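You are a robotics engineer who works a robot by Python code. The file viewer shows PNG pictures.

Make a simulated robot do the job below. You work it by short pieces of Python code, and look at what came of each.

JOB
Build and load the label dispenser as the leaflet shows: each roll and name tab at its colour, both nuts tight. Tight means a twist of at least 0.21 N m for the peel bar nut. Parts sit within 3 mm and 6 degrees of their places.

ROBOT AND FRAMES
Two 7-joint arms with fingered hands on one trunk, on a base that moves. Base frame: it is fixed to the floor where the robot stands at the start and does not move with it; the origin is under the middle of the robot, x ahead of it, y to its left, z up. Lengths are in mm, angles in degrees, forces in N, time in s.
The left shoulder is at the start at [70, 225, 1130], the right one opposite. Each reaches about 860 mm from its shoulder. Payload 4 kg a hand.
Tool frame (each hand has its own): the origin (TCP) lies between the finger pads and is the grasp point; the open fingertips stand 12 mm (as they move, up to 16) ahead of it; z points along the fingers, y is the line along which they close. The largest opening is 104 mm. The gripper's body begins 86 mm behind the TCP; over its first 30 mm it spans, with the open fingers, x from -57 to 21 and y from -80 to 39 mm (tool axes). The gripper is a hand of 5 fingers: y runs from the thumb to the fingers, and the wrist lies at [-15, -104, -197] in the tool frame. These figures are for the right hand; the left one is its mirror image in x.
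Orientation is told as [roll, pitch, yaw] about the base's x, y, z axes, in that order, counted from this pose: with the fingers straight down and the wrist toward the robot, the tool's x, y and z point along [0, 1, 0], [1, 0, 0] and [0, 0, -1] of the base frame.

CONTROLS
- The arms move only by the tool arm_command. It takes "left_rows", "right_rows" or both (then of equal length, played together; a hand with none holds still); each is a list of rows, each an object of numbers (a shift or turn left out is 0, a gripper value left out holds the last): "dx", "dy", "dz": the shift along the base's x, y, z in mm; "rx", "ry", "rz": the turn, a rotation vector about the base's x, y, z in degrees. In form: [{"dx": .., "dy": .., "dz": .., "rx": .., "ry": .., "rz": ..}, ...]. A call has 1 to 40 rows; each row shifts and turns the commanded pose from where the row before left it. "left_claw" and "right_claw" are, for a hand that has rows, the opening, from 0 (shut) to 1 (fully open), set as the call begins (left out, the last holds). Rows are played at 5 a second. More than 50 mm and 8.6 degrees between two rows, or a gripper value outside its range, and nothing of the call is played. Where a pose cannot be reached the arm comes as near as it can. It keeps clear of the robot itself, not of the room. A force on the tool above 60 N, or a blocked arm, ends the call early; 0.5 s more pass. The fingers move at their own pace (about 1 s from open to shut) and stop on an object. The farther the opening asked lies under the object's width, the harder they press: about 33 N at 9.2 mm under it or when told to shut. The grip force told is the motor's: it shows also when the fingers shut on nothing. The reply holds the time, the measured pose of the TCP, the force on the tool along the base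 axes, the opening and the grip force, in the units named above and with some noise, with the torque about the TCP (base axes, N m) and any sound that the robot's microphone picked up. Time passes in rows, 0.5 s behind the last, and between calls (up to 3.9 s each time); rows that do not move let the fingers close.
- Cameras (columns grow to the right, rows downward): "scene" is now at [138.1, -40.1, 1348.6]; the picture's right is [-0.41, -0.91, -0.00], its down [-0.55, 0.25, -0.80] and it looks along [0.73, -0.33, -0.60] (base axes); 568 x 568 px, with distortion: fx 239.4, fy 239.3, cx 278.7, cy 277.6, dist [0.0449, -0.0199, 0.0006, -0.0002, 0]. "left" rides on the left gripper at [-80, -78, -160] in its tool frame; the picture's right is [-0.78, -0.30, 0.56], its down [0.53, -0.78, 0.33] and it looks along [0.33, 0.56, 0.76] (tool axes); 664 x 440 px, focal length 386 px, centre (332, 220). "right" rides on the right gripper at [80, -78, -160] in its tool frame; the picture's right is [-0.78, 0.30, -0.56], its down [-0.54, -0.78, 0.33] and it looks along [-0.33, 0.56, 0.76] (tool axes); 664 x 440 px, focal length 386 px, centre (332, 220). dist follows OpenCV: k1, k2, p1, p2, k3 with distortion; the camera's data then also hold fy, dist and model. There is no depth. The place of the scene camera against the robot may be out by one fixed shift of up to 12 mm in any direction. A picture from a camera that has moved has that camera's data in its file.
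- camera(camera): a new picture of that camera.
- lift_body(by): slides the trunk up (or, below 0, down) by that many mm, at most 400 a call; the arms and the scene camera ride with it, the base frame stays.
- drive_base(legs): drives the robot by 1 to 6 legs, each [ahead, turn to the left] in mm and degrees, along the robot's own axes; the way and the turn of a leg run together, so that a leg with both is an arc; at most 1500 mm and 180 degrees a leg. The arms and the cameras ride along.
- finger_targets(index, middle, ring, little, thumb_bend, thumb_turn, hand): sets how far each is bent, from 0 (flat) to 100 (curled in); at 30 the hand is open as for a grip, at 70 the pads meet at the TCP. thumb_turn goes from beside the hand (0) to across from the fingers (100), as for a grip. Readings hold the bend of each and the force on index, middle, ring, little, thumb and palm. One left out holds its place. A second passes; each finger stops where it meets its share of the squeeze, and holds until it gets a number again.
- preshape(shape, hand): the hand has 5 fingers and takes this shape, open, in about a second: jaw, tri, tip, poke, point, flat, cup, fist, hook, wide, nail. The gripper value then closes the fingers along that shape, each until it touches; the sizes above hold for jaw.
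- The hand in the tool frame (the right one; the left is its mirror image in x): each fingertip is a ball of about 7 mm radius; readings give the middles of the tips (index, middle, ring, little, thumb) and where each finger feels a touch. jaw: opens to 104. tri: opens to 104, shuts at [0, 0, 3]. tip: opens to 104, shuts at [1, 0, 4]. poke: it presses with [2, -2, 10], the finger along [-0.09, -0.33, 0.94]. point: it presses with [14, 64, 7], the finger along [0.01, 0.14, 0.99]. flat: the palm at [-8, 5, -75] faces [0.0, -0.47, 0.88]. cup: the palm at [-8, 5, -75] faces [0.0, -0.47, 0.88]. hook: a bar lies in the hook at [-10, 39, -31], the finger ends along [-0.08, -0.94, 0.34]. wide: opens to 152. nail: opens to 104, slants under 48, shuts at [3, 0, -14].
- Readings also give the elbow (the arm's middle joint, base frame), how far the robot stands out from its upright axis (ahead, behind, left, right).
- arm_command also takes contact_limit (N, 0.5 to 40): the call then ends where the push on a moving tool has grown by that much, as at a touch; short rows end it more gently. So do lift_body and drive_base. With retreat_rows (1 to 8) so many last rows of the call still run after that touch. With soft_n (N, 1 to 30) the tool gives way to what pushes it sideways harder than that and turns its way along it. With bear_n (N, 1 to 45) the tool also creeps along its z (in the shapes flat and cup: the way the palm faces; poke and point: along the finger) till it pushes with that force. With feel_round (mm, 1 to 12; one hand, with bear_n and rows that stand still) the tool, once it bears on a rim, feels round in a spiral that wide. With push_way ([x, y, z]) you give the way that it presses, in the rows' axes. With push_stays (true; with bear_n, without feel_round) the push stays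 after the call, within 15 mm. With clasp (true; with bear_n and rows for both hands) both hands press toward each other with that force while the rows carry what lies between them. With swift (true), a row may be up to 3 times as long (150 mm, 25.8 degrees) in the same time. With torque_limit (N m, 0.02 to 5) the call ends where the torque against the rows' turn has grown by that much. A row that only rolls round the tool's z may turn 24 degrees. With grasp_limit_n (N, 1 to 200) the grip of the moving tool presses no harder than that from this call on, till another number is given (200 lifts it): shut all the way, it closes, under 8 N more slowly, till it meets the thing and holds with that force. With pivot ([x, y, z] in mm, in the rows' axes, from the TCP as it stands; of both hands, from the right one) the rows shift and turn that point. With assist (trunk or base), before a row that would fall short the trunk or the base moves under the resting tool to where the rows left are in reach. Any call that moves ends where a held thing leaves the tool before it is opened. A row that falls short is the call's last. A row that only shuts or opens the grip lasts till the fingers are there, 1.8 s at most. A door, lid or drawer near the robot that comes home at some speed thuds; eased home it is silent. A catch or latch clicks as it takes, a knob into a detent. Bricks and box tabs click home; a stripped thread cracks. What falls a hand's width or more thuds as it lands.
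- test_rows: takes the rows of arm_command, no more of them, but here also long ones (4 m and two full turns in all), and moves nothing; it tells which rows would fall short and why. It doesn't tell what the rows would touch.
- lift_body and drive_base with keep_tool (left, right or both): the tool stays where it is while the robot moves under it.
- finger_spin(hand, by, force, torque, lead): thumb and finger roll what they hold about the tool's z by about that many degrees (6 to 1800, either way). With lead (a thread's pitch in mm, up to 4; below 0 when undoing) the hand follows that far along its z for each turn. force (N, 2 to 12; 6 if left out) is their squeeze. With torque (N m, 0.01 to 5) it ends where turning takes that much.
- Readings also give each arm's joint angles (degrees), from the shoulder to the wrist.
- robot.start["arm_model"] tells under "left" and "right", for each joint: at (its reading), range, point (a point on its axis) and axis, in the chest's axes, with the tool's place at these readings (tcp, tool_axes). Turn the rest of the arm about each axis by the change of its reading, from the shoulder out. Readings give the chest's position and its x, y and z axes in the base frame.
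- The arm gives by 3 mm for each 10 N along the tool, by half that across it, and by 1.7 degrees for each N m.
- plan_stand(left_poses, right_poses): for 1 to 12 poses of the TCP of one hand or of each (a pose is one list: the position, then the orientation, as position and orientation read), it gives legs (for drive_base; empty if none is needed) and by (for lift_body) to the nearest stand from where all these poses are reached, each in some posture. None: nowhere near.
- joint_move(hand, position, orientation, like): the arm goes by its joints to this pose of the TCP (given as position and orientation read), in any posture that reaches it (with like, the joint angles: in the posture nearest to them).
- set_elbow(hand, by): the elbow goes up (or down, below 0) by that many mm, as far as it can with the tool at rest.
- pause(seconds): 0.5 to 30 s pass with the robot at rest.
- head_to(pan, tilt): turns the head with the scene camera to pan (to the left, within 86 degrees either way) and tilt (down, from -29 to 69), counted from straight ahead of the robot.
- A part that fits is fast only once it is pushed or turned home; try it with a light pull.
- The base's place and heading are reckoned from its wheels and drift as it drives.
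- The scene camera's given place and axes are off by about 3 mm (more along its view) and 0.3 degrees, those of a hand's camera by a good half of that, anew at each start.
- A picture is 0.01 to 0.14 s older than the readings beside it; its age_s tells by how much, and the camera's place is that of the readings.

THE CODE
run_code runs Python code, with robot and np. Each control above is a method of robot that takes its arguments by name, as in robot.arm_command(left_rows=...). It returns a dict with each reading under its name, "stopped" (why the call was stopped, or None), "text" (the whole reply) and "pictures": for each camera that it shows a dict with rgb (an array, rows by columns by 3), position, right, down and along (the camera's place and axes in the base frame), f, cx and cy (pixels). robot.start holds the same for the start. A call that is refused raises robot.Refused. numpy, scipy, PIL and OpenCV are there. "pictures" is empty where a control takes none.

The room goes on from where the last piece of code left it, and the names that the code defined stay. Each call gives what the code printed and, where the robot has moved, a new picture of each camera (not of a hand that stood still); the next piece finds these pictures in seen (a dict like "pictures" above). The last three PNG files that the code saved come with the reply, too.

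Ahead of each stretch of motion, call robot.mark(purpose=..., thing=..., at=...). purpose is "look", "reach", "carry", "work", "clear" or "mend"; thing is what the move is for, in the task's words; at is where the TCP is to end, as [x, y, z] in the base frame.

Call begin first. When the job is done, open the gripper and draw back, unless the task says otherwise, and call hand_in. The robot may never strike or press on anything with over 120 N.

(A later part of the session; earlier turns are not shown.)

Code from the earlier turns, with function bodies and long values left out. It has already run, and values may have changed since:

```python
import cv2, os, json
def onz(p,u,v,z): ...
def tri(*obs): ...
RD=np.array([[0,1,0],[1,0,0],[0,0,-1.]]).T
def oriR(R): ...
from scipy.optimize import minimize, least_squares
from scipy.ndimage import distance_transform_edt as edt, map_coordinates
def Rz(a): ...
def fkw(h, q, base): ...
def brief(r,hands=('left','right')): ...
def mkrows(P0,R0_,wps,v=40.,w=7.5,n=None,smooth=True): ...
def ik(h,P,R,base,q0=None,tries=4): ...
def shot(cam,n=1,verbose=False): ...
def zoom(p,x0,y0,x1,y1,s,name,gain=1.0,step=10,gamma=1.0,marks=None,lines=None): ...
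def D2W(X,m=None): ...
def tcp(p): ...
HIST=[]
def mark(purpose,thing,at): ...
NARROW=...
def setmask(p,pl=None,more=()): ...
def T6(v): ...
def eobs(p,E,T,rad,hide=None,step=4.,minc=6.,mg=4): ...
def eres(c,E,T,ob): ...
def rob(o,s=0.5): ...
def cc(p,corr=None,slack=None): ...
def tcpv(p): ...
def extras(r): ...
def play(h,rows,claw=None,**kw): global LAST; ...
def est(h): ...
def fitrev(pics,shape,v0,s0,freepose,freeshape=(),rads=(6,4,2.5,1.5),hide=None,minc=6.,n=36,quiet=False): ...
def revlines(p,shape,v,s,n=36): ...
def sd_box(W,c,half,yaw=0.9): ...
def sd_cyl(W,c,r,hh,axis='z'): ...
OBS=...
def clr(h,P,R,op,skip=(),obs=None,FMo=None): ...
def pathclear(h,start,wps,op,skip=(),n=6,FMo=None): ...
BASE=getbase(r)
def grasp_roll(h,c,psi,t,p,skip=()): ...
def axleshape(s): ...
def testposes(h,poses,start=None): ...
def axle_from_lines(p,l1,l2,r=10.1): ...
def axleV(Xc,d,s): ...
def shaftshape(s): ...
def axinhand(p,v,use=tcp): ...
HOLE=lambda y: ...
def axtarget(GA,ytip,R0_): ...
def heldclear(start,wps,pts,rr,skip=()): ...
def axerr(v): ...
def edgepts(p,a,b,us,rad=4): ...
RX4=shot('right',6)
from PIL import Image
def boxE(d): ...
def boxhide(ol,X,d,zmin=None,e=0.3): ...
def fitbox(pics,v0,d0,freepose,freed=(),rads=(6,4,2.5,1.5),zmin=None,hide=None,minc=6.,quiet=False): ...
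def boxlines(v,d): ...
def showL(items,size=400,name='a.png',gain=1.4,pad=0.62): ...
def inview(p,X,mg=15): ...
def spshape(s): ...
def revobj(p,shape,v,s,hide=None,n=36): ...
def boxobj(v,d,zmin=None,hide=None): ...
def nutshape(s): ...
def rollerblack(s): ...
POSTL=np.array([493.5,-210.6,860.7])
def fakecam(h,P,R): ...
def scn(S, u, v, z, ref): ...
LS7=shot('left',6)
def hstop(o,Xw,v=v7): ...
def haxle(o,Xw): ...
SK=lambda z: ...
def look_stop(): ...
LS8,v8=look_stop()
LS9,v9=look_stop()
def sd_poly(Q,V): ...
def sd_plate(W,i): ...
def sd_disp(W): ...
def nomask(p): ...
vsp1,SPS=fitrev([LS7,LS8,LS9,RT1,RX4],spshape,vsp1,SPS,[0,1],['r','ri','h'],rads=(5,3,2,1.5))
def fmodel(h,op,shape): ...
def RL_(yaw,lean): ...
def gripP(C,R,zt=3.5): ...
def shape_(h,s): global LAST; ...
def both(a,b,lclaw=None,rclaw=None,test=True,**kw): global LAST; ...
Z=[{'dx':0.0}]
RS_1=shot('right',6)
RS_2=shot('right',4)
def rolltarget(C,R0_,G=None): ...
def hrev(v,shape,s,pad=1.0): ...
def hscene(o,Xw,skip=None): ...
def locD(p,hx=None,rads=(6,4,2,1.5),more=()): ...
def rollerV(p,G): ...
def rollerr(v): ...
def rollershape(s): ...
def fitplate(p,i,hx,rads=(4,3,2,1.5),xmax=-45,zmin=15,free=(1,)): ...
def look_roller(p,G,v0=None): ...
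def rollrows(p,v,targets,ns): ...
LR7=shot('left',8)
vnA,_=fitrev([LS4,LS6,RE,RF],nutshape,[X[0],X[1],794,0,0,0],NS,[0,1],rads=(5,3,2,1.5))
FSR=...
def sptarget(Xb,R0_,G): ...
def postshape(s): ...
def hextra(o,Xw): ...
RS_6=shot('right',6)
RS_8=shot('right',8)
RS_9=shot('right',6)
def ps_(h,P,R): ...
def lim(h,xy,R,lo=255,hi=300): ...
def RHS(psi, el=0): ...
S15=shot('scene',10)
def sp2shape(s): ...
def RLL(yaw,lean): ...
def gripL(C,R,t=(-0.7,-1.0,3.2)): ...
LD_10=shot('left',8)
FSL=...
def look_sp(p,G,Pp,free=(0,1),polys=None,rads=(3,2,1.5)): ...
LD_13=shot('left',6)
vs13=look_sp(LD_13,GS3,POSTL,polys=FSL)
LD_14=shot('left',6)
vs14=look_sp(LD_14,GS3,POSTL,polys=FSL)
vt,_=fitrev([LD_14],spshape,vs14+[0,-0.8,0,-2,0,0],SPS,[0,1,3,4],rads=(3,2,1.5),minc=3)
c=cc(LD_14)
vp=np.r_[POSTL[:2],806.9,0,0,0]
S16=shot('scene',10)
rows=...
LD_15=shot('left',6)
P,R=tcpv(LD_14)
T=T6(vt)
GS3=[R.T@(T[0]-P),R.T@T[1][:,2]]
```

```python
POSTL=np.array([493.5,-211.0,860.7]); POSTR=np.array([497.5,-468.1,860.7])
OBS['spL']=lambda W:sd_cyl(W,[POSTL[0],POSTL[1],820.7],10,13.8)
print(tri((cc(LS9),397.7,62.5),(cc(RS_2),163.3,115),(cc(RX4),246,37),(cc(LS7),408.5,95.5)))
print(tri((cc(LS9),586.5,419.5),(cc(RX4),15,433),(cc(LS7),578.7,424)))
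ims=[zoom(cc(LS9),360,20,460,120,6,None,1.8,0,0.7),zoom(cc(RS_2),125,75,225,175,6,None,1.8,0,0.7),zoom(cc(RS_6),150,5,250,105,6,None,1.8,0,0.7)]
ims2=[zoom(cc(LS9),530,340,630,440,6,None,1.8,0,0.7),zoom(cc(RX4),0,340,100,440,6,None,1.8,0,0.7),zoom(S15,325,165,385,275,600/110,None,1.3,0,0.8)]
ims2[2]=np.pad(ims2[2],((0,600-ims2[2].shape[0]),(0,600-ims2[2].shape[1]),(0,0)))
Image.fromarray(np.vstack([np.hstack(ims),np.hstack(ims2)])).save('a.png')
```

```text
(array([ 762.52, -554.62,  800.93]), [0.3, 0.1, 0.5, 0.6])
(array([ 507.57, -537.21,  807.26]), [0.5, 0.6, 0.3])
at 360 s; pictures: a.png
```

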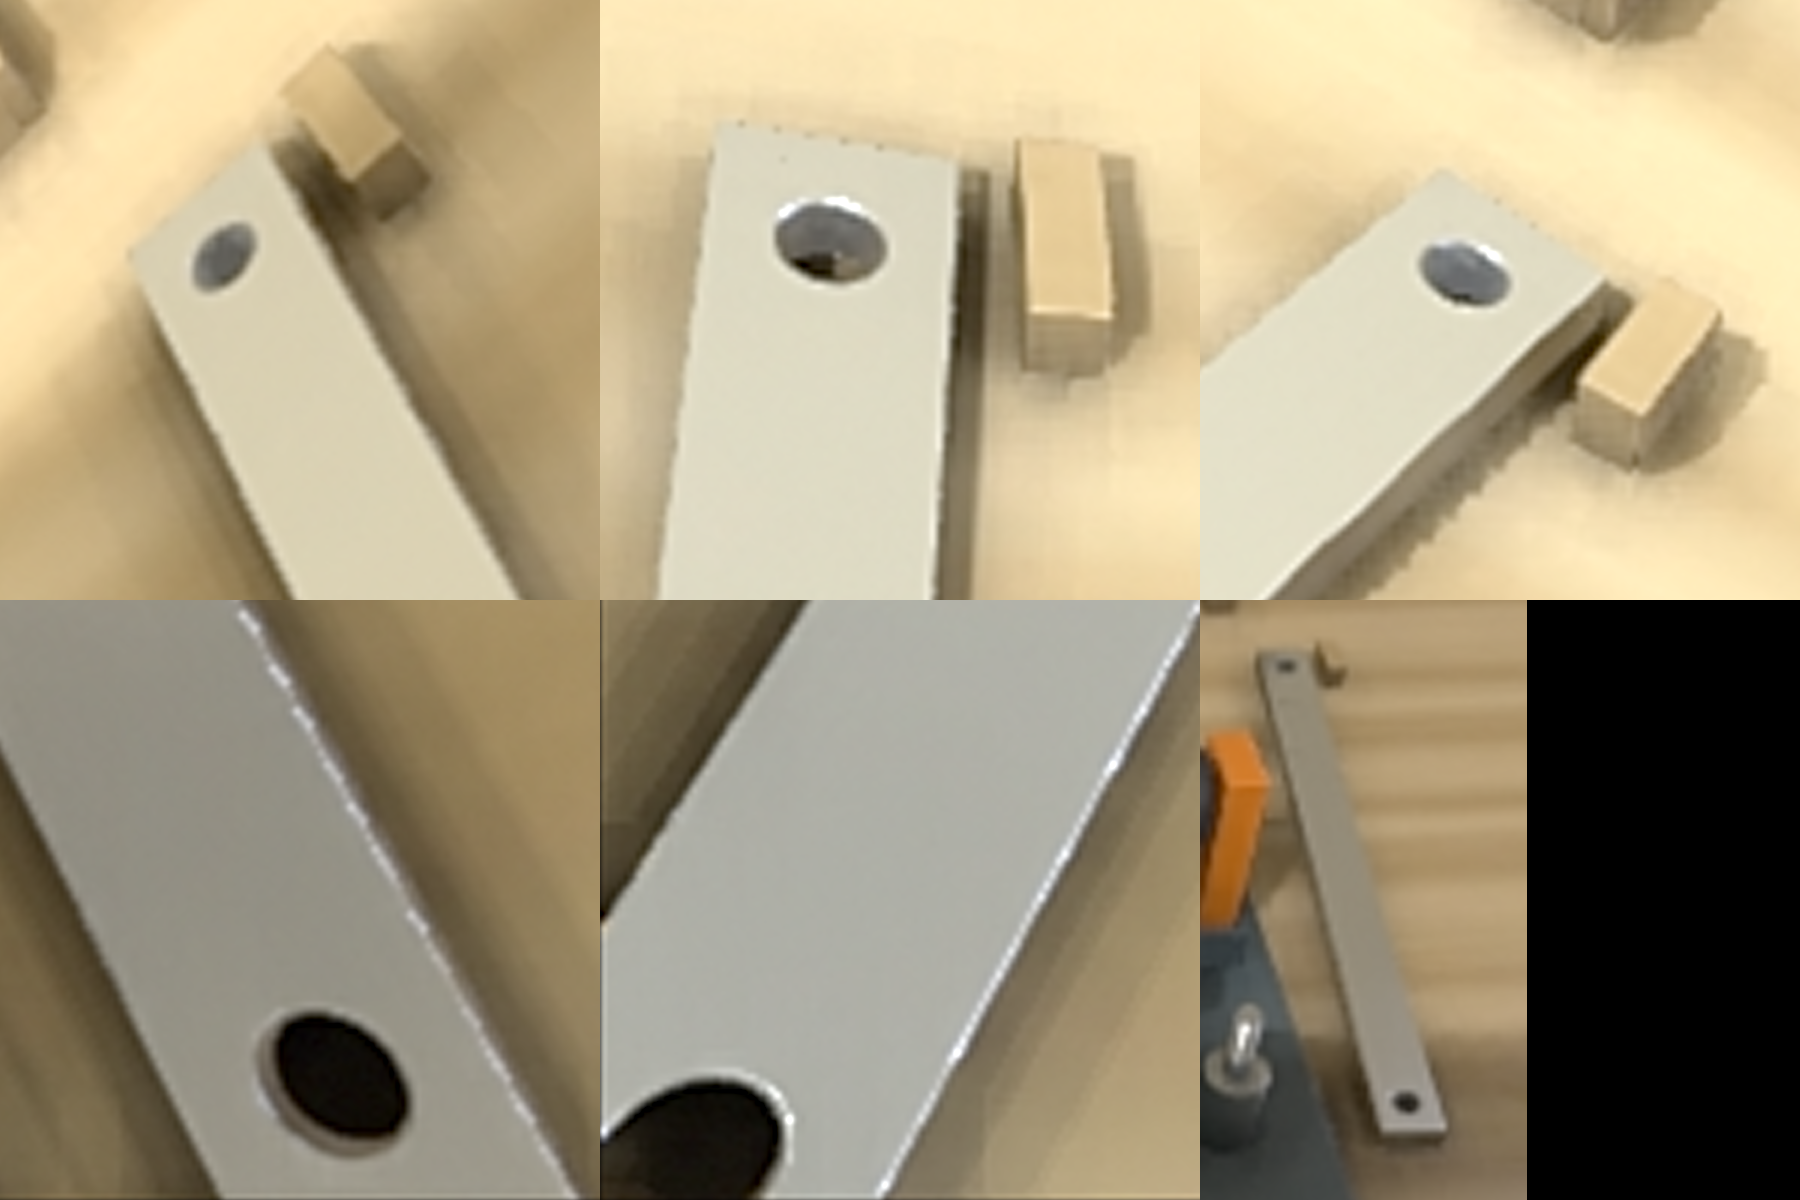

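```python
def barE(s):
    E=list(boxE([s['L'],s['W'],s['t']])-[0,0,s['t']])   # top face at local z=0
    an=np.linspace(0,2*np.pi,17)
    for sx in (-1,1):
        cpt=np.c_[sx*s['d']/2+s['rh']*np.cos(an),s['yo']+s['rh']*np.sin(an),np.zeros(17)]
        E+=[np.array([cpt[i],cpt[i+1]]) for i in range(16)]
    return np.array(E)
def fitgen(pics,Ef,hidef,v0,s0,fp,fs=(),rads=(5,3,2,1.5),hide=None,minc=4.,quiet=False,step=3.):
    v=np.array(v0,float); s=dict(s0); cs=[cc(p) for p in pics]; fp=list(fp)
    for rad in rads:
        T=T6(v)
        def hd(o,Xw,X):
            h=hidef((o-T[0])@T[1],X,s); return h|hide(o,Xw) if hide else h
        obs=[eobs(p,Ef(s),T,rad,hd,step=step,minc=minc,mg=2.5) for p in pics]
        x0=np.r_[v[fp],[s[k] for k in fs]]
        def un(x):
            vv=v.copy(); vv[fp]=x[:len(fp)]; ss=dict(s); ss.update(zip(fs,map(float,x[len(fp):]))); return vv,ss
        def res(x,parts=False):
            vv,ss=un(x); E_=Ef(ss); out=[eres(c,E_,T6(vv),ob) for c,ob in zip(cs,obs)]
            return out if parts else np.concatenate([rob(o,max(0.5,rad/4)) for o in out]+[(x-x0)*0.05])
        r=least_squares(res,x0,max_nfev=25); pr=res(r.x,True); v,s=un(r.x)
    sd=np.sqrt(np.diag(np.linalg.inv(r.jac.T@r.jac)))*0.5
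    if not quiet: print(v,{k:round(s[k],2) for k in fs},'sd',sd,[(len(o),float(np.median(np.abs(o)).round(2)) if len(o) else 0) for o in pr])
    return v,s
def barhide(ol,X,s): return boxhide(ol+[0,0,s['t']],X+[0,0,s['t']],[s['L'],s['W'],s['t']])
def barhideTop(ol,X,s): return X[:,2]<-0.5
BS=dict(L=282,W=22,t=6,d=258,rh=4.7,yo=0)
Xn=onz(cc(LS9),586.5,419.5,800.5); Xf=onz(cc(LS9),397.7,62.5,800.5); print(Xn,Xf,np.linalg.norm(Xn-Xf))
vb=np.r_[(Xn+Xf)/2,0,0,np.degrees(np.arctan2(*(Xf-Xn)[[1,0]]))]
vb,BS=fitgen([LS7,LS8,LS9],barE,barhideTop,vb,BS,[0,1,2,4,5],['L','W','d','rh','yo'],rads=(7,5,3,2,1.5))
for p in (RS_1,RS_2,RS_6): setmask(p,NARROW,FSR)
vb2,BS2=fitgen([LS7,LS8,LS9,RS_1,RS_2,RS_6],barE,barhideTop,vb,BS,[0,1,2,4,5],['L','W','d','rh','yo'],rads=(4,3,2,1.5))
def barlines(v,s):
    T=T6(v); return list(barE(s)@T[1].T+T[0])
L=barlines(vb2,BS2)
ims=[zoom(cc(LS9),360,20,460,120,6,None,1.8,0,0.7,lines=L),zoom(cc(RS_2),125,75,225,175,6,None,1.8,0,0.7,lines=L),zoom(cc(RS_6),150,5,250,105,6,None,1.8,0,0.7,lines=L)]
ims2=[zoom(cc(LS9),530,340,630,440,6,None,1.8,0,0.7,lines=L),zoom(cc(RX4),0,340,100,440,6,None,1.8,0,0.7,lines=L),zoom(cc(RS_6),0,170,100,270,6,None,1.8,0,0.7,lines=L)]
Image.fromarray(np.vstack([np.hstack(ims),np.hstack(ims2)])).save('a.png')
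```

```text
[ 507.58 -536.3   800.5 ] [ 762.87 -554.83  800.5 ] 255.96926564527163
[ 633.57 -545.63  804.49    0.      0.29   -4.12] {'L': 278.31, 'W': 21.87, 'd': 252.76, 'rh': 4.77, 'yo': 0.1} sd [0.53 0.13 0.98 0.19 0.03 1.31 0.1  1.14 0.04 0.05] [(218, 0.11), (220, 0.09), (219, 0.12)]
[ 634.86 -545.05  800.5     0.     -0.16   -4.19] {'L': 281.27, 'W': 22.21, 'd': 255.86, 'rh': 4.85, 'yo': 0.11} sd [0.08 0.02 0.1  0.08 0.02 0.28 0.02 0.15 0.03 0.04] [(220, 0.14), (223, 0.15), (221, 0.12), (112, 0.64), (132, 0.34), (134, 0.26)]
at 360 s; pictures: a.png
```

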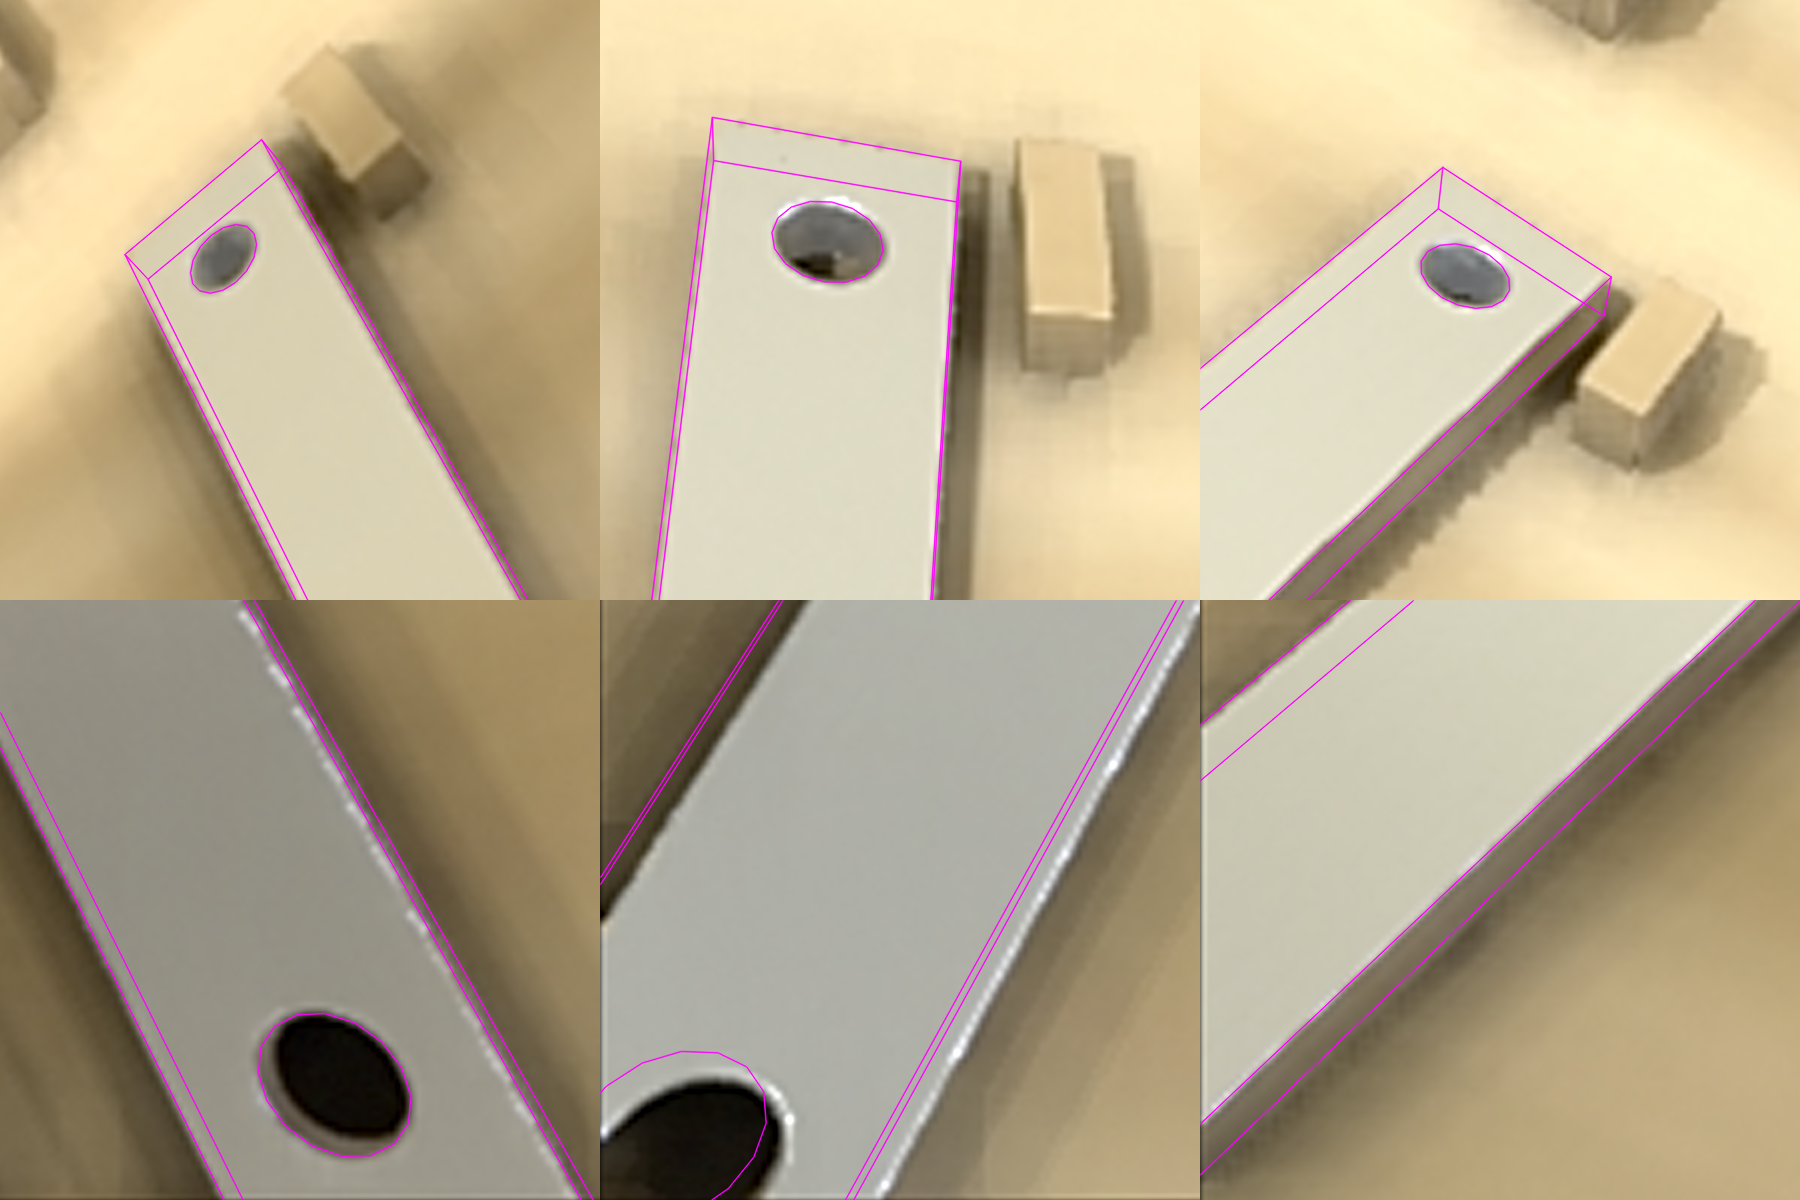

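```python
vb,BS=vb2,BS2
OBS['bar']=lambda W:sd_box(W,[vb[0],vb[1],797],[141,11,3],vb[5])
sl=tcpv(LD_15); sr=est('right')
RNA=Rz(0)@RD; PNA=gripL([vnA[0],vnA[1],803.3],RNA)
wl=[(sl[0]-sl[1][:,2]*22,sl[1]),(sl[0]-sl[1][:,2]*55,sl[1]),(np.array([482,-30,868.]),RLL(3,-14)),(PNA+[0,0,32],RNA)]
RB_=Rz(vb[5]+90)@RD; PB=np.array([vb[0],vb[1],805.5])
wr=[(np.array([345,-690,850.]),Rz(12)@RD),(np.array([440,-665,885.]),Rz(35)@RD),(np.array([590,-585,875.]),Rz(72)@RD),(PB+[0,0,32],RB_)]
print(pathclear('left',sl,wl,34,FMo=fmodel('left',34,'tip'),n=10),pathclear('right',sr,wr,60,FMo=fmodel('right',60,'tri'),n=10),clr('right',PB,RB_,38,skip=('table','bar'),FMo=fmodel('right',38,'tri')))
a=Z*2+mkrows(*sl,wl,[8,16,36,25]); b=mkrows(*sr,wr,[28,35,38,20],n=len(a)); 
if len(b)>len(a): a=Z*2+mkrows(*sl,wl,[8,16,36,25],n=len(b)-2)
t=robot.test_rows(left_rows=a,right_rows=b)['text']; print(len(a),len(b),t[:300])
RBF=Rz(0.91)@RD; PBF=D2W([-92.1,0,58.5])
print(testposes('right',wr+[(PB,RB_),(PB+[0,0,80],RB_),(np.array([520,-500,890.]),Rz(35)@RD),(PBF+[0,0,15],RBF),(PBF,RBF)]))
print(clr('right',PBF,RBF,19,FMo=fmodel('right',19,'tri')),clr('right',PBF,RBF,28,FMo=fmodel('right',28,'tri')))
```

```text
(6.6, 'spL', 24, 0, np.float64(0.1)) (16.7, 'stop', 3, 3, np.float64(0.9)) (2.0, 'base', 1)
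16 16 right hand would fall short: row 13, 14, 15, 16 (row 13: joint 1 at its end (1 is at the shoulder); short by 7.0 mm and 1.0 degrees; another posture of the arm reaches the last pose; with assist the robot looks for a place from which the rows are in reach)
left fingertips at the last pose, as now be
right hand would fall short: row 4, 5, 6, 7, 8, 9 (row 4: joint 1 at its end (1 is at the shoulder); short by 67.0 mm and 13.0 degrees; another posture of the arm reaches the last pose; with assist the robot looks for a place from which the rows are in reach)
(-1.1, 'pl2', 0) (-1.2, 'pl2', 0)
at 360 s; pictures: scene
```

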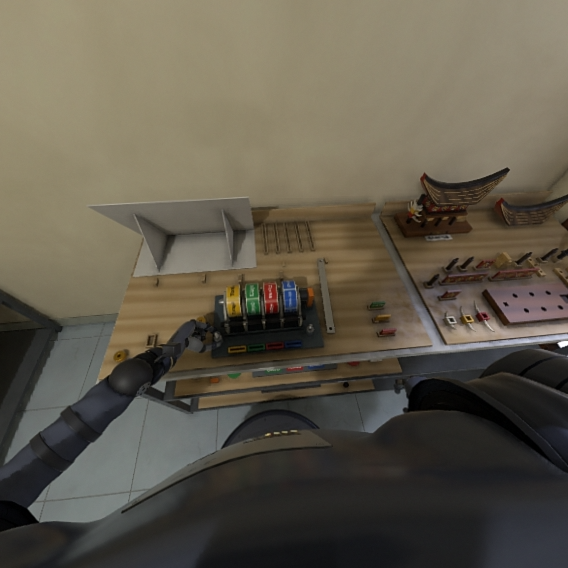

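```python
rest=[(PB,RB_),(PB+[0,0,80],RB_),(np.array([520,-500,890.]),Rz(35)@RD),(PBF+[0,0,15],RBF),(PBF,RBF)]
cands={'a':[([345,-690,850],5),([450,-660,885],5),([580,-580,880],30),([635,-545,838],85.8)],
'b':[([345,-660,840],0),([450,-560,895],0),([520,-540,895],40),([635,-545,838],85.8)],
'c':[([345,-620,820],10),([420,-520,885],35),([530,-530,895],65),([635,-545,838],85.8)],
'd':[([345,-690,850],-10),([460,-680,885],-20),([620,-600,870],10),([635,-545,838],85.8)],
'e':[([360,-560,800],20),([400,-480,875],45),([520,-540,890],70),([635,-545,838],85.8)]}
for k,cn in cands.items():
    w_=[(np.array(p,float),Rz(y)@RD) for p,y in cn]
    rows=mkrows(*sr,w_,[28,35,38,20]); t=robot.test_rows(right_rows=rows)['text']
    print(k,len(rows),t.split('\n')[0][:130],'|',testposes('right',w_+rest)[:110])
q,e,m=ik('right',PB,RB_,BASE,np.array([20,40,-40,100,40,-60,-20.])); print(q.round(),m)
q,e,m=ik('right',sr[0],sr[1],BASE,np.array([-30,40,-40,120,-30,-60,80.]),tries=0); print(q.round(),m,fkw('right',q,BASE)[2][3].round())
```

```text
a 20 every row is in reach | every row is in reach
b 21 right hand would fall short: row 6, 7, 8 (row 6: joint 4 at its end (1 is at the shoulder); short by 19.0 mm and 0.0 degrees; anot | right hand would fall short: row 2, 3 (row 2: joint 4 at its end (1 is at the shoulder); short by 79.0 mm and 
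c 19 right hand would fall short: row 8 (row 8: joint 4 at its end (1 is at the shoulder); short by 10.0 mm and 2.0 degrees; another po | right hand would fall short: row 2 (row 2: joint 4 at its end (1 is at the shoulder); short by 12.0 mm and 2.0
d 23 every row is in reach | every row is in reach
e 20 every row is in reach | every row is in reach
[ 20.  44. -30.  81.  84. -68. -72.] 47.44376793454853
[-33.  84. -62. 124. -55. -56. 130.] 20.308777695392095 [ 252. -880. 1230.]
at 360 s; pictures: scene
```

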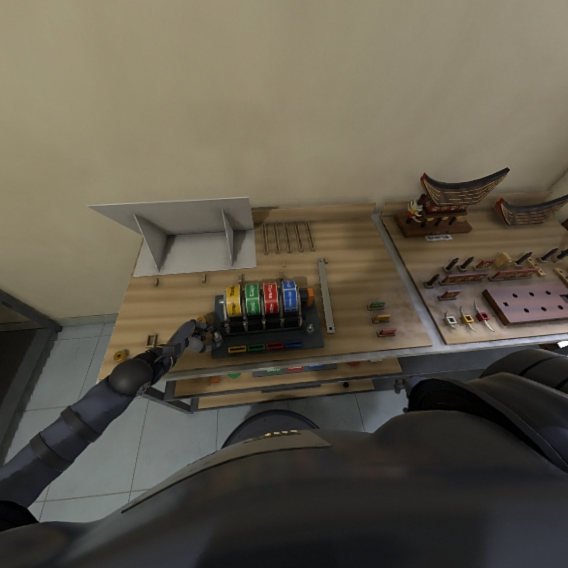

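```python
wr=[(np.array(p,float),Rz(y)@RD) for p,y in [([345,-690,850],5),([450,-660,885],5),([580,-585,880],30),([630,-552,852],75),([635,-546,834],85.8)]]
pc=pathclear('right',sr,wr,33,FMo=fmodel('right',33,'tri'),n=10); print(pc,testposes('right',wr+rest)); assert pc[0]>8
b=mkrows(*sr,wr,[28,35,38,20,9]); a=Z*2+mkrows(*sl,wl,[8,16,36,25],n=len(b)-2)
t=robot.test_rows(left_rows=a,right_rows=b)['text']; assert t.startswith('every'),t
mark('reach','peel bar',PB); shape_('right','tri')
r=both(a,b,lclaw=0.34,rclaw=0.32)
RBR1=shot('right',8); LN2=shot('left',8); S17=shot('scene',8)
zoom(S17,205,260,345,365,8,'b.png',1.5,0,0.75);
```

```text
(20.9, 'stop', 3, 4, np.float64(1.0)) every row is in reach
t=366.5 stopped=None base=[111.3, -342.1, 9.4] chest=[113.0, -343.9, 1279.0]
 left: P=[478.0, 58.4, 839.8] o=[-0.2, 0.2, 0.0] F=[-1.2, 0.8, 0.4] M=[0.02, 0.03, 0.01] w=36.3 gf=0.1 ff=[0.1, 0.1, 0.1, 0.1, 0.0, 0.0] q=[5.3, 72.6, -42.1, 114.5, 27.5, -37.5, 48.7]
 right: P=[634.5, -543.6, 834.6] o=[0.3, -0.1, 85.9] F=[-0.2, -0.1, 0.1] M=[-0.02, 0.03, 0.02] w=33.6 gf=0.0 ff=[0.0, 0.0, 0.0, 0.1, 0.0, 0.0] q=[29.4, 52.4, -44.8, 84.8, 92.8, -61.3, -67.7]
at 367 s; pictures: scene, right, left, b.png
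```

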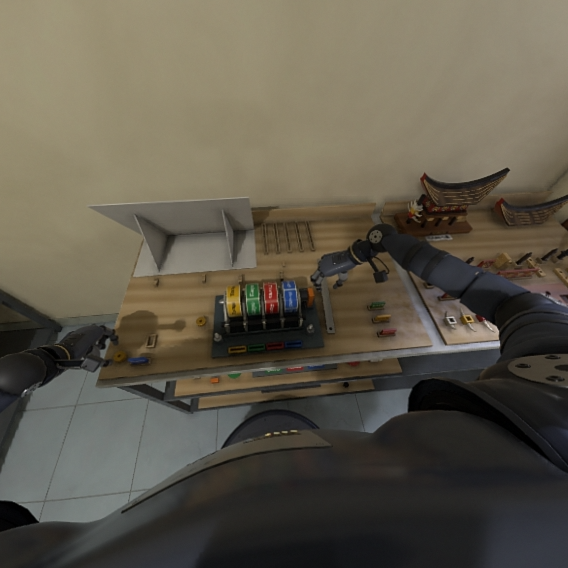

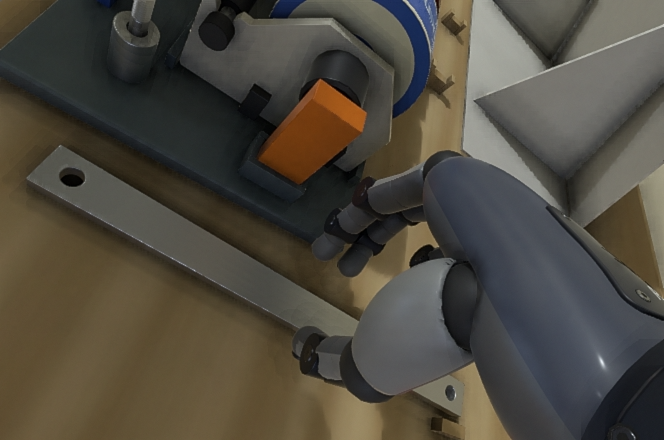

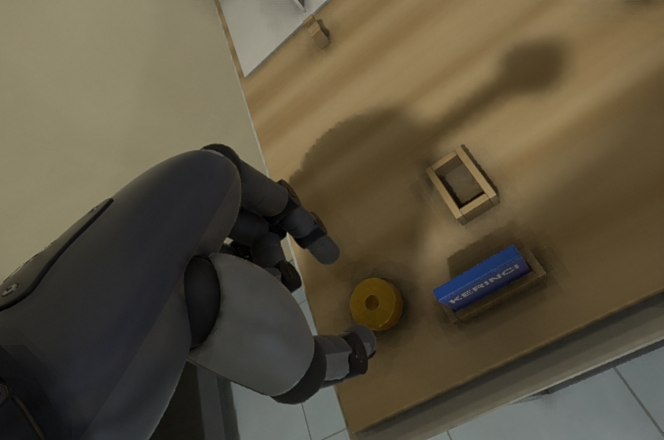

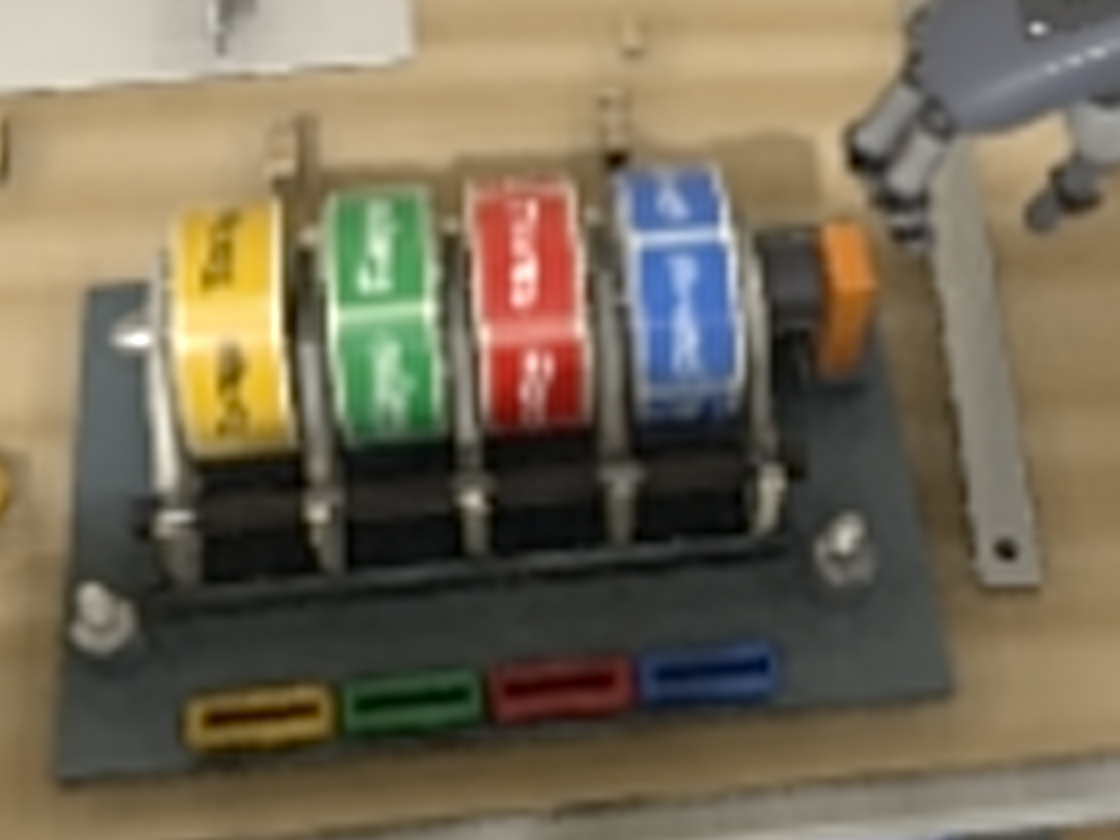

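```python
F33R=[np.array([[305,235],[340,195],[365,175],[430,160],[430,290],[345,282],[312,262]]),np.array([[290,325],[330,322],[360,335],[360,400],[295,385]])]
BODYR=[(425,160),(445,148),(480,156),(555,201),(664,281),(664,440),(505,440),(480,385),(470,362),(430,382),(385,405),(355,398),(348,340),(362,300),(385,275),(410,250)]
def setbar(p):
    m=np.zeros((440,664),np.uint8); 
    for q in [BODYR]+F33R: cv2.fillPoly(m,[np.array(q,np.int32)],1)
    f=1-m; f[0,:]=0;f[-1,:]=0;f[:,0]=0;f[:,-1]=0; p['sd']=edt(f)
setbar(RBR1); RBR1['slack']=np.zeros(6)
VSR=np.r_[POSTR[:2],806.9,0,0,0]; VSL=np.r_[POSTL[:2],806.9,0,0,0]
locD(RBR1,hextra,more=[revobj(RBR1,spshape,VSR,SPS)])
P,R=tcpv(RBR1); print(P,oriR(R),tcp(RBR1)[0])
v1,s1=fitgen([RBR1],barE,barhide,vb,BS,[0,1,2,3,4,5],['L','W','rh','t'],rads=(5,3,2,1.5))
v1b,s1b=fitgen([RBR1,LS7,LS8,LS9],barE,barhide,vb,BS,[0,1,2,4,5],['L','W','d','rh','t'],rads=(3,2,1.5))
L=barlines(v1b,s1b)
Image.fromarray(np.hstack([zoom(cc(RBR1),15,130,135,250,6,None,1.8,0,0.7,lines=L),zoom(cc(RBR1),385,320,505,440,6,None,1.8,0,0.7,lines=L)])).save('a.png')
print(R.T@(v1b[:3]-P))
```

```text
right n 327 med 0.32 slack [-0.62 -1.33  0.41 -0.02 -0.07 -0.  ]
[ 632.95 -543.78  834.46] [ 0.14 -0.05 85.92] [ 634.09 -544.82  834.81]
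[ 635.54 -544.21  800.36   -0.6     0.08   -3.99] {'L': 281.59, 'W': 22.22, 'rh': 4.94, 't': 17.74} sd [0.24 0.19 0.43 0.76 0.26 0.1  0.27 0.16 0.06 0.75] [(223, 0.13)]
[ 633.44 -545.5   803.82    0.     -0.47   -4.24] {'L': 276.27, 'W': 21.92, 'd': 251.48, 'rh': 4.77, 't': -0.0} sd [ 0.19  0.02  0.12  0.07  0.02  0.35  0.02 10.   10.    0.07] [(256, 0.08), (366, 0.09), (364, 0.11), (362, 0.14)]
[-0.69 -1.71 30.63]
at 367 s; pictures: a.png
```

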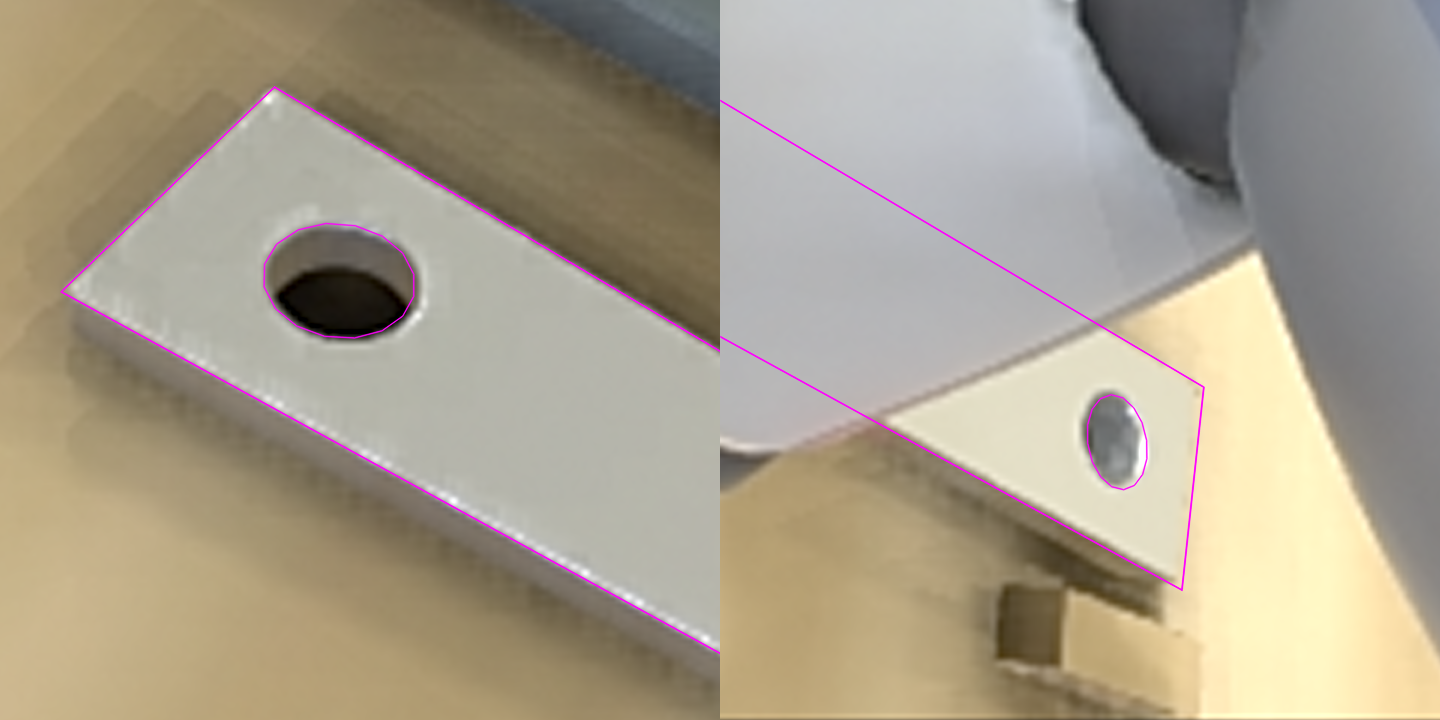

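```python
BS.update(L=281.6,W=22.2,d=256.3,rh=4.9,yo=0,t=6)
v1,_=fitgen([RBR1],barE,barhideTop,v1*[1,1,1,0,0,1],BS,[0,1,2,4,5],rads=(3,2,1.5))
RB_=Rz(v1[5]+90)@RD; PB=np.array([v1[0],v1[1]+0.3,805.5])
rows=mkrows(P,R,[(PB+[0,0,12],RB_),(PB+[0,0,3],RB_),(PB-[0,0,6],RB_)],[5,4.5,1.5])
r=play('right',rows,contact_limit=2.5); print(r['right_fingertips'])
RBR2=shot('right',6); setbar(RBR2); RBR2['slack']=RBR1['slack'].copy(); locD(RBR2,hextra,more=[revobj(RBR2,spshape,VSR,SPS)])
P,R=tcpv(RBR2); v2,_=fitgen([RBR2],barE,barhideTop,v1,BS,[0,1,2,4,5],rads=(3,2,1.5)); print(P,R.T@(v2[:3]-P),R.T@T6(v2)[1][:,0])
```

```text
[ 635.61 -544.11  800.18   -0.      0.11   -3.95] {} sd [0.17 0.11 0.23 0.16 0.07] [(167, 0.1)]
t=369.4 stopped=stopped in row 12 (right hand): the force on the tool changed by as much as was asked; the commanded pose now lies on the row's line, as far along as the tool got base=[111.3, -342.1, 9.4] chest=[112.8, -344.1, 1279.0]
 right: P=[637.7, -544.5, 803.1] o=[0.1, 0.0, 85.8] F=[1.9, -0.6, 1.0] M=[0.03, -0.01, 0.0] w=32.9 gf=0.1 ff=[0.3, 0.7, 0.0, 0.0, 0.0, 0.0] q=[28.4, 49.2, -45.2, 79.4, 92.4, -59.9, -71.9]
   right_touch : [None, [-7.2, 44.2, -1.9], None, None, None]
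   stopped in row 12 (right hand) : the force on the tool changed by as much as was asked; the commanded pose now lies on the row's line, as far along as the tool got
[[9.2, 24.5, 4.5], [-9.0, 22.9, 4.3], [-24.8, -6.6, -54.8], [-35.7, -9.1, -62.1], [0.2, -25.2, 2.6]]
right n 178 med 0.26 slack [-0.36 -2.2   1.2  -0.1   0.01 -0.09]
[ 635.59 -543.29  798.75   -0.      0.85   -3.7 ] {} sd [0.17 0.26 0.59 0.34 0.15] [(135, 0.1)]
[ 635.75 -543.87  803.89] [0.2  0.57 5.14] [-1.    0.01  0.01]
at 369 s; pictures: scene, right
```

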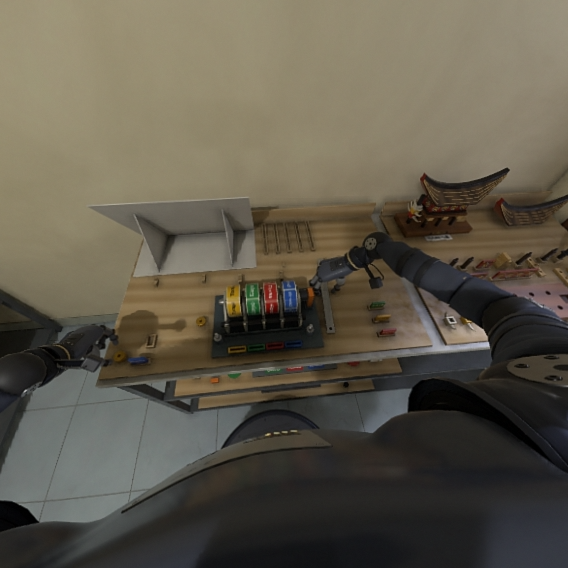

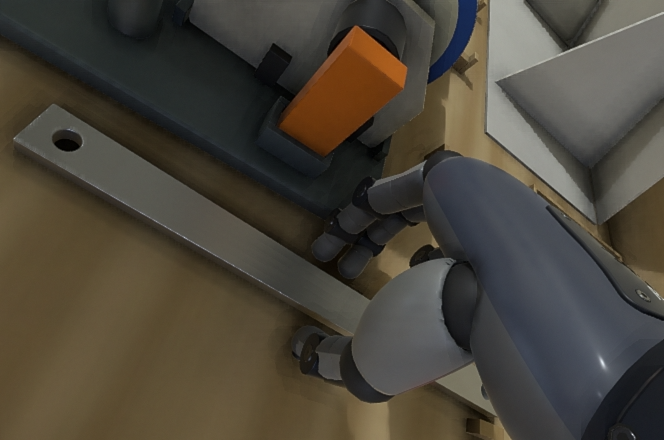

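```python
r=play('right',Z*6,claw=0.0,grasp_limit_n=16,bear_n=3); print(r['right_fingertips'])
RBR3=shot('right',6)
zoom(cc(RBR3),230,180,430,400,4.5,'a.png',2.0,0,0.7);
```

```text
t=371.6 stopped=None base=[111.3, -342.1, 9.4] chest=[112.5, -343.9, 1279.0]
 right: P=[637.6, -544.0, 803.5] o=[0.1, 0.1, 85.8] F=[0.9, 0.4, 3.3] M=[-0.02, -0.02, 0.04] w=16.2 gf=16.2 ff=[8.9, 6.1, 0.1, 0.0, 15.2, 0.0] q=[28.5, 49.2, -45.2, 79.5, 92.2, -59.9, -71.6]
   left_mean force : [-0.25, -0.01, -0.13]
   right_mean force : [0.36, -0.08, 3.45]
   right_touch : [[8.8, 9.3, 5.1], [-7.9, 10.0, 5.2], None, None, [-0.2, -12.1, 5.0]]
[[8.0, 13.9, 4.6], [-8.4, 15.6, 2.4], [-25.5, -5.8, -63.7], [-36.2, -6.3, -69.5], [-0.1, -17.0, 2.9]]
at 372 s; pictures: scene, right, a.png
```

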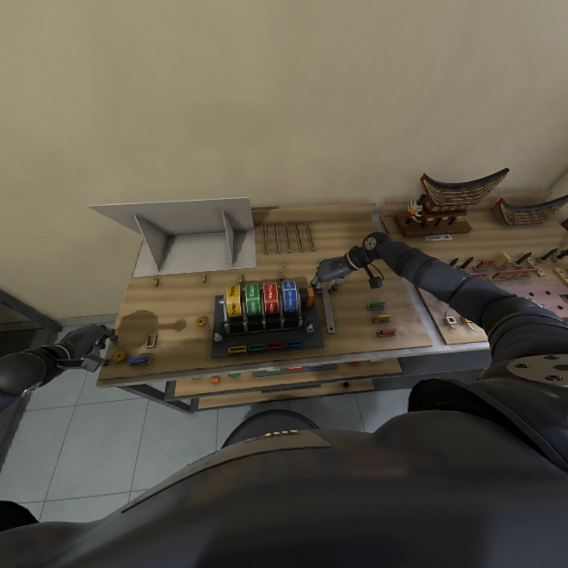

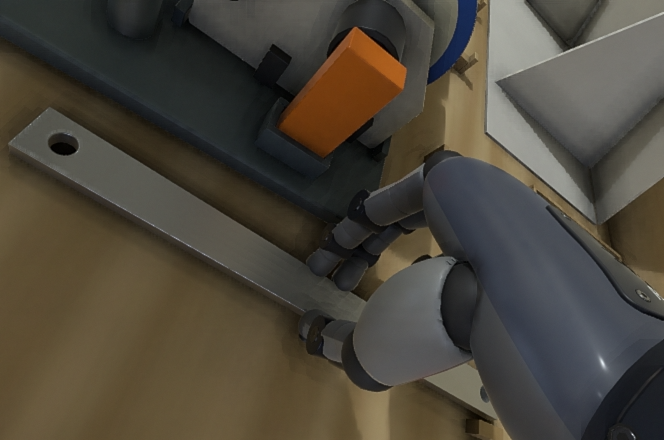

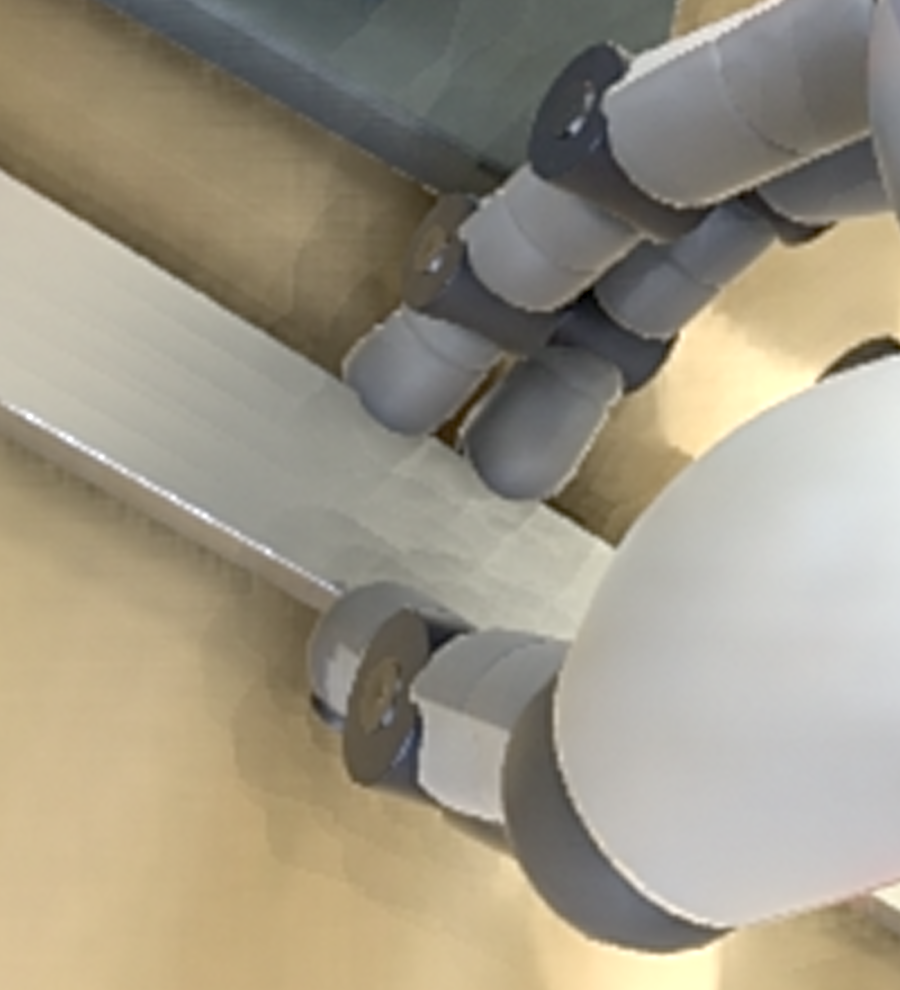

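```python
mark('carry','peel bar',PBF)
r=play('right',[{'dz':3.}]*4+Z*2); print(r['right_fingertips'])
FBR=[np.array([[303,255],[325,225],[360,190],[430,160],[430,290],[345,295],[312,280]]),np.array([[295,312],[320,306],[345,318],[360,318],[360,390],[295,350]])]
def setbar(p):
    m=np.zeros((440,664),np.uint8); 
    for q in [BODYR2]+FBR: cv2.fillPoly(m,[np.array(q,np.int32)],1)
    f=1-m; f[0,:]=0;f[-1,:]=0;f[:,0]=0;f[:,-1]=0; p['sd']=edt(f)
BODYR2=[(425,160),(445,148),(480,156),(555,201),(664,281),(664,440),(505,440),(480,385),(470,362),(430,378),(385,394),(355,388),(345,340),(362,300),(385,275),(410,250)]
RBR4=shot('right',4); setbar(RBR4); P,R=tcp(RBR4)
v4,_=fitgen([RBR4],barE,barhideTop,np.r_[P[:2]-[0,1.5],P[2]-5,0,0,-3.7],BS,[0,1,2,3,4,5],rads=(8,5,3,2,1.5)); print(R.T@(v4[:3]-P),R.T@T6(v4)[1][:,0])
r=robot.pause(seconds=2.0); LAST=r; HIST.append(r); brief(r,['right']); extras(r)
RBR5=shot('right',4); setbar(RBR5); P,R=tcp(RBR5)
v5,_=fitgen([RBR5],barE,barhideTop,v4,BS,[0,1,2,3,4,5],rads=(4,3,2,1.5)); print(R.T@(v5[:3]-P),R.T@T6(v5)[1][:,0])
zoom(cc(RBR5),0,80,520,440,2.4,'a.png',1.8,0,0.7,lines=barlines(v5,BS));
```

```text
t=372.9 stopped=None base=[111.3, -342.1, 9.4] chest=[113.2, -344.1, 1279.0]
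 right: P=[636.6, -543.8, 815.1] o=[0.1, 0.1, 85.8] F=[-0.2, -0.2, -1.1] M=[0.04, 0.02, -0.01] w=10.6 gf=16.2 ff=[4.3, 5.6, 0.0, 0.0, 10.4, 0.1] q=[28.7, 50.2, -44.8, 81.1, 92.3, -60.6, -70.4]
   left_mean force : [0.1, 0.06, -0.19]
   right_mean force : [-0.57, 0.16, -0.98]
   right_touch : [[11.5, 7.8, 11.1], [-11.8, 10.6, 11.0], None, None, [-6.1, -11.8, 10.1]]
[[7.6, 7.5, 3.0], [-8.1, 12.4, 3.0], [-25.5, -4.0, -64.9], [-36.8, -5.1, -70.1], [-0.7, -10.4, 1.8]]
[ 637.42 -544.9   803.03    3.78    0.1    -3.62] {} sd [1.27 0.63 1.14 1.87 1.04 0.43] [(34, 0.36)]
[ 0.61  0.16 11.26] [-1.    0.01  0.  ]
t=374.9 stopped=None base=[111.3, -342.1, 9.4] chest=[113.1, -344.1, 1279.0]
 right: P=[636.6, -543.5, 815.1] o=[0.1, 0.0, 85.8] F=[-0.3, 0.4, -0.4] M=[0.03, 0.02, 0.03] w=10.6 gf=16.2 ff=[4.4, 5.6, 0.0, 0.0, 10.4, 0.0] q=[28.8, 50.1, -44.8, 81.1, 92.3, -60.6, -70.4]
   left_mean force : [-0.01, -0.13, -0.06]
   right_mean force : [0.05, -0.07, -1.31]
   right_touch : [[12.7, 7.8, 10.8], [-12.0, 10.0, 11.0], None, None, [-6.1, -11.5, 9.1]]
[ 635.57 -544.05  801.9     5.04   -1.48   -4.13] {} sd [1.18 0.53 0.98 1.8  0.93 0.38] [(35, 0.43)]
[ 2.39  0.58 12.34] [-1.    0.   -0.03]
at 375 s; pictures: scene, right, a.png
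```

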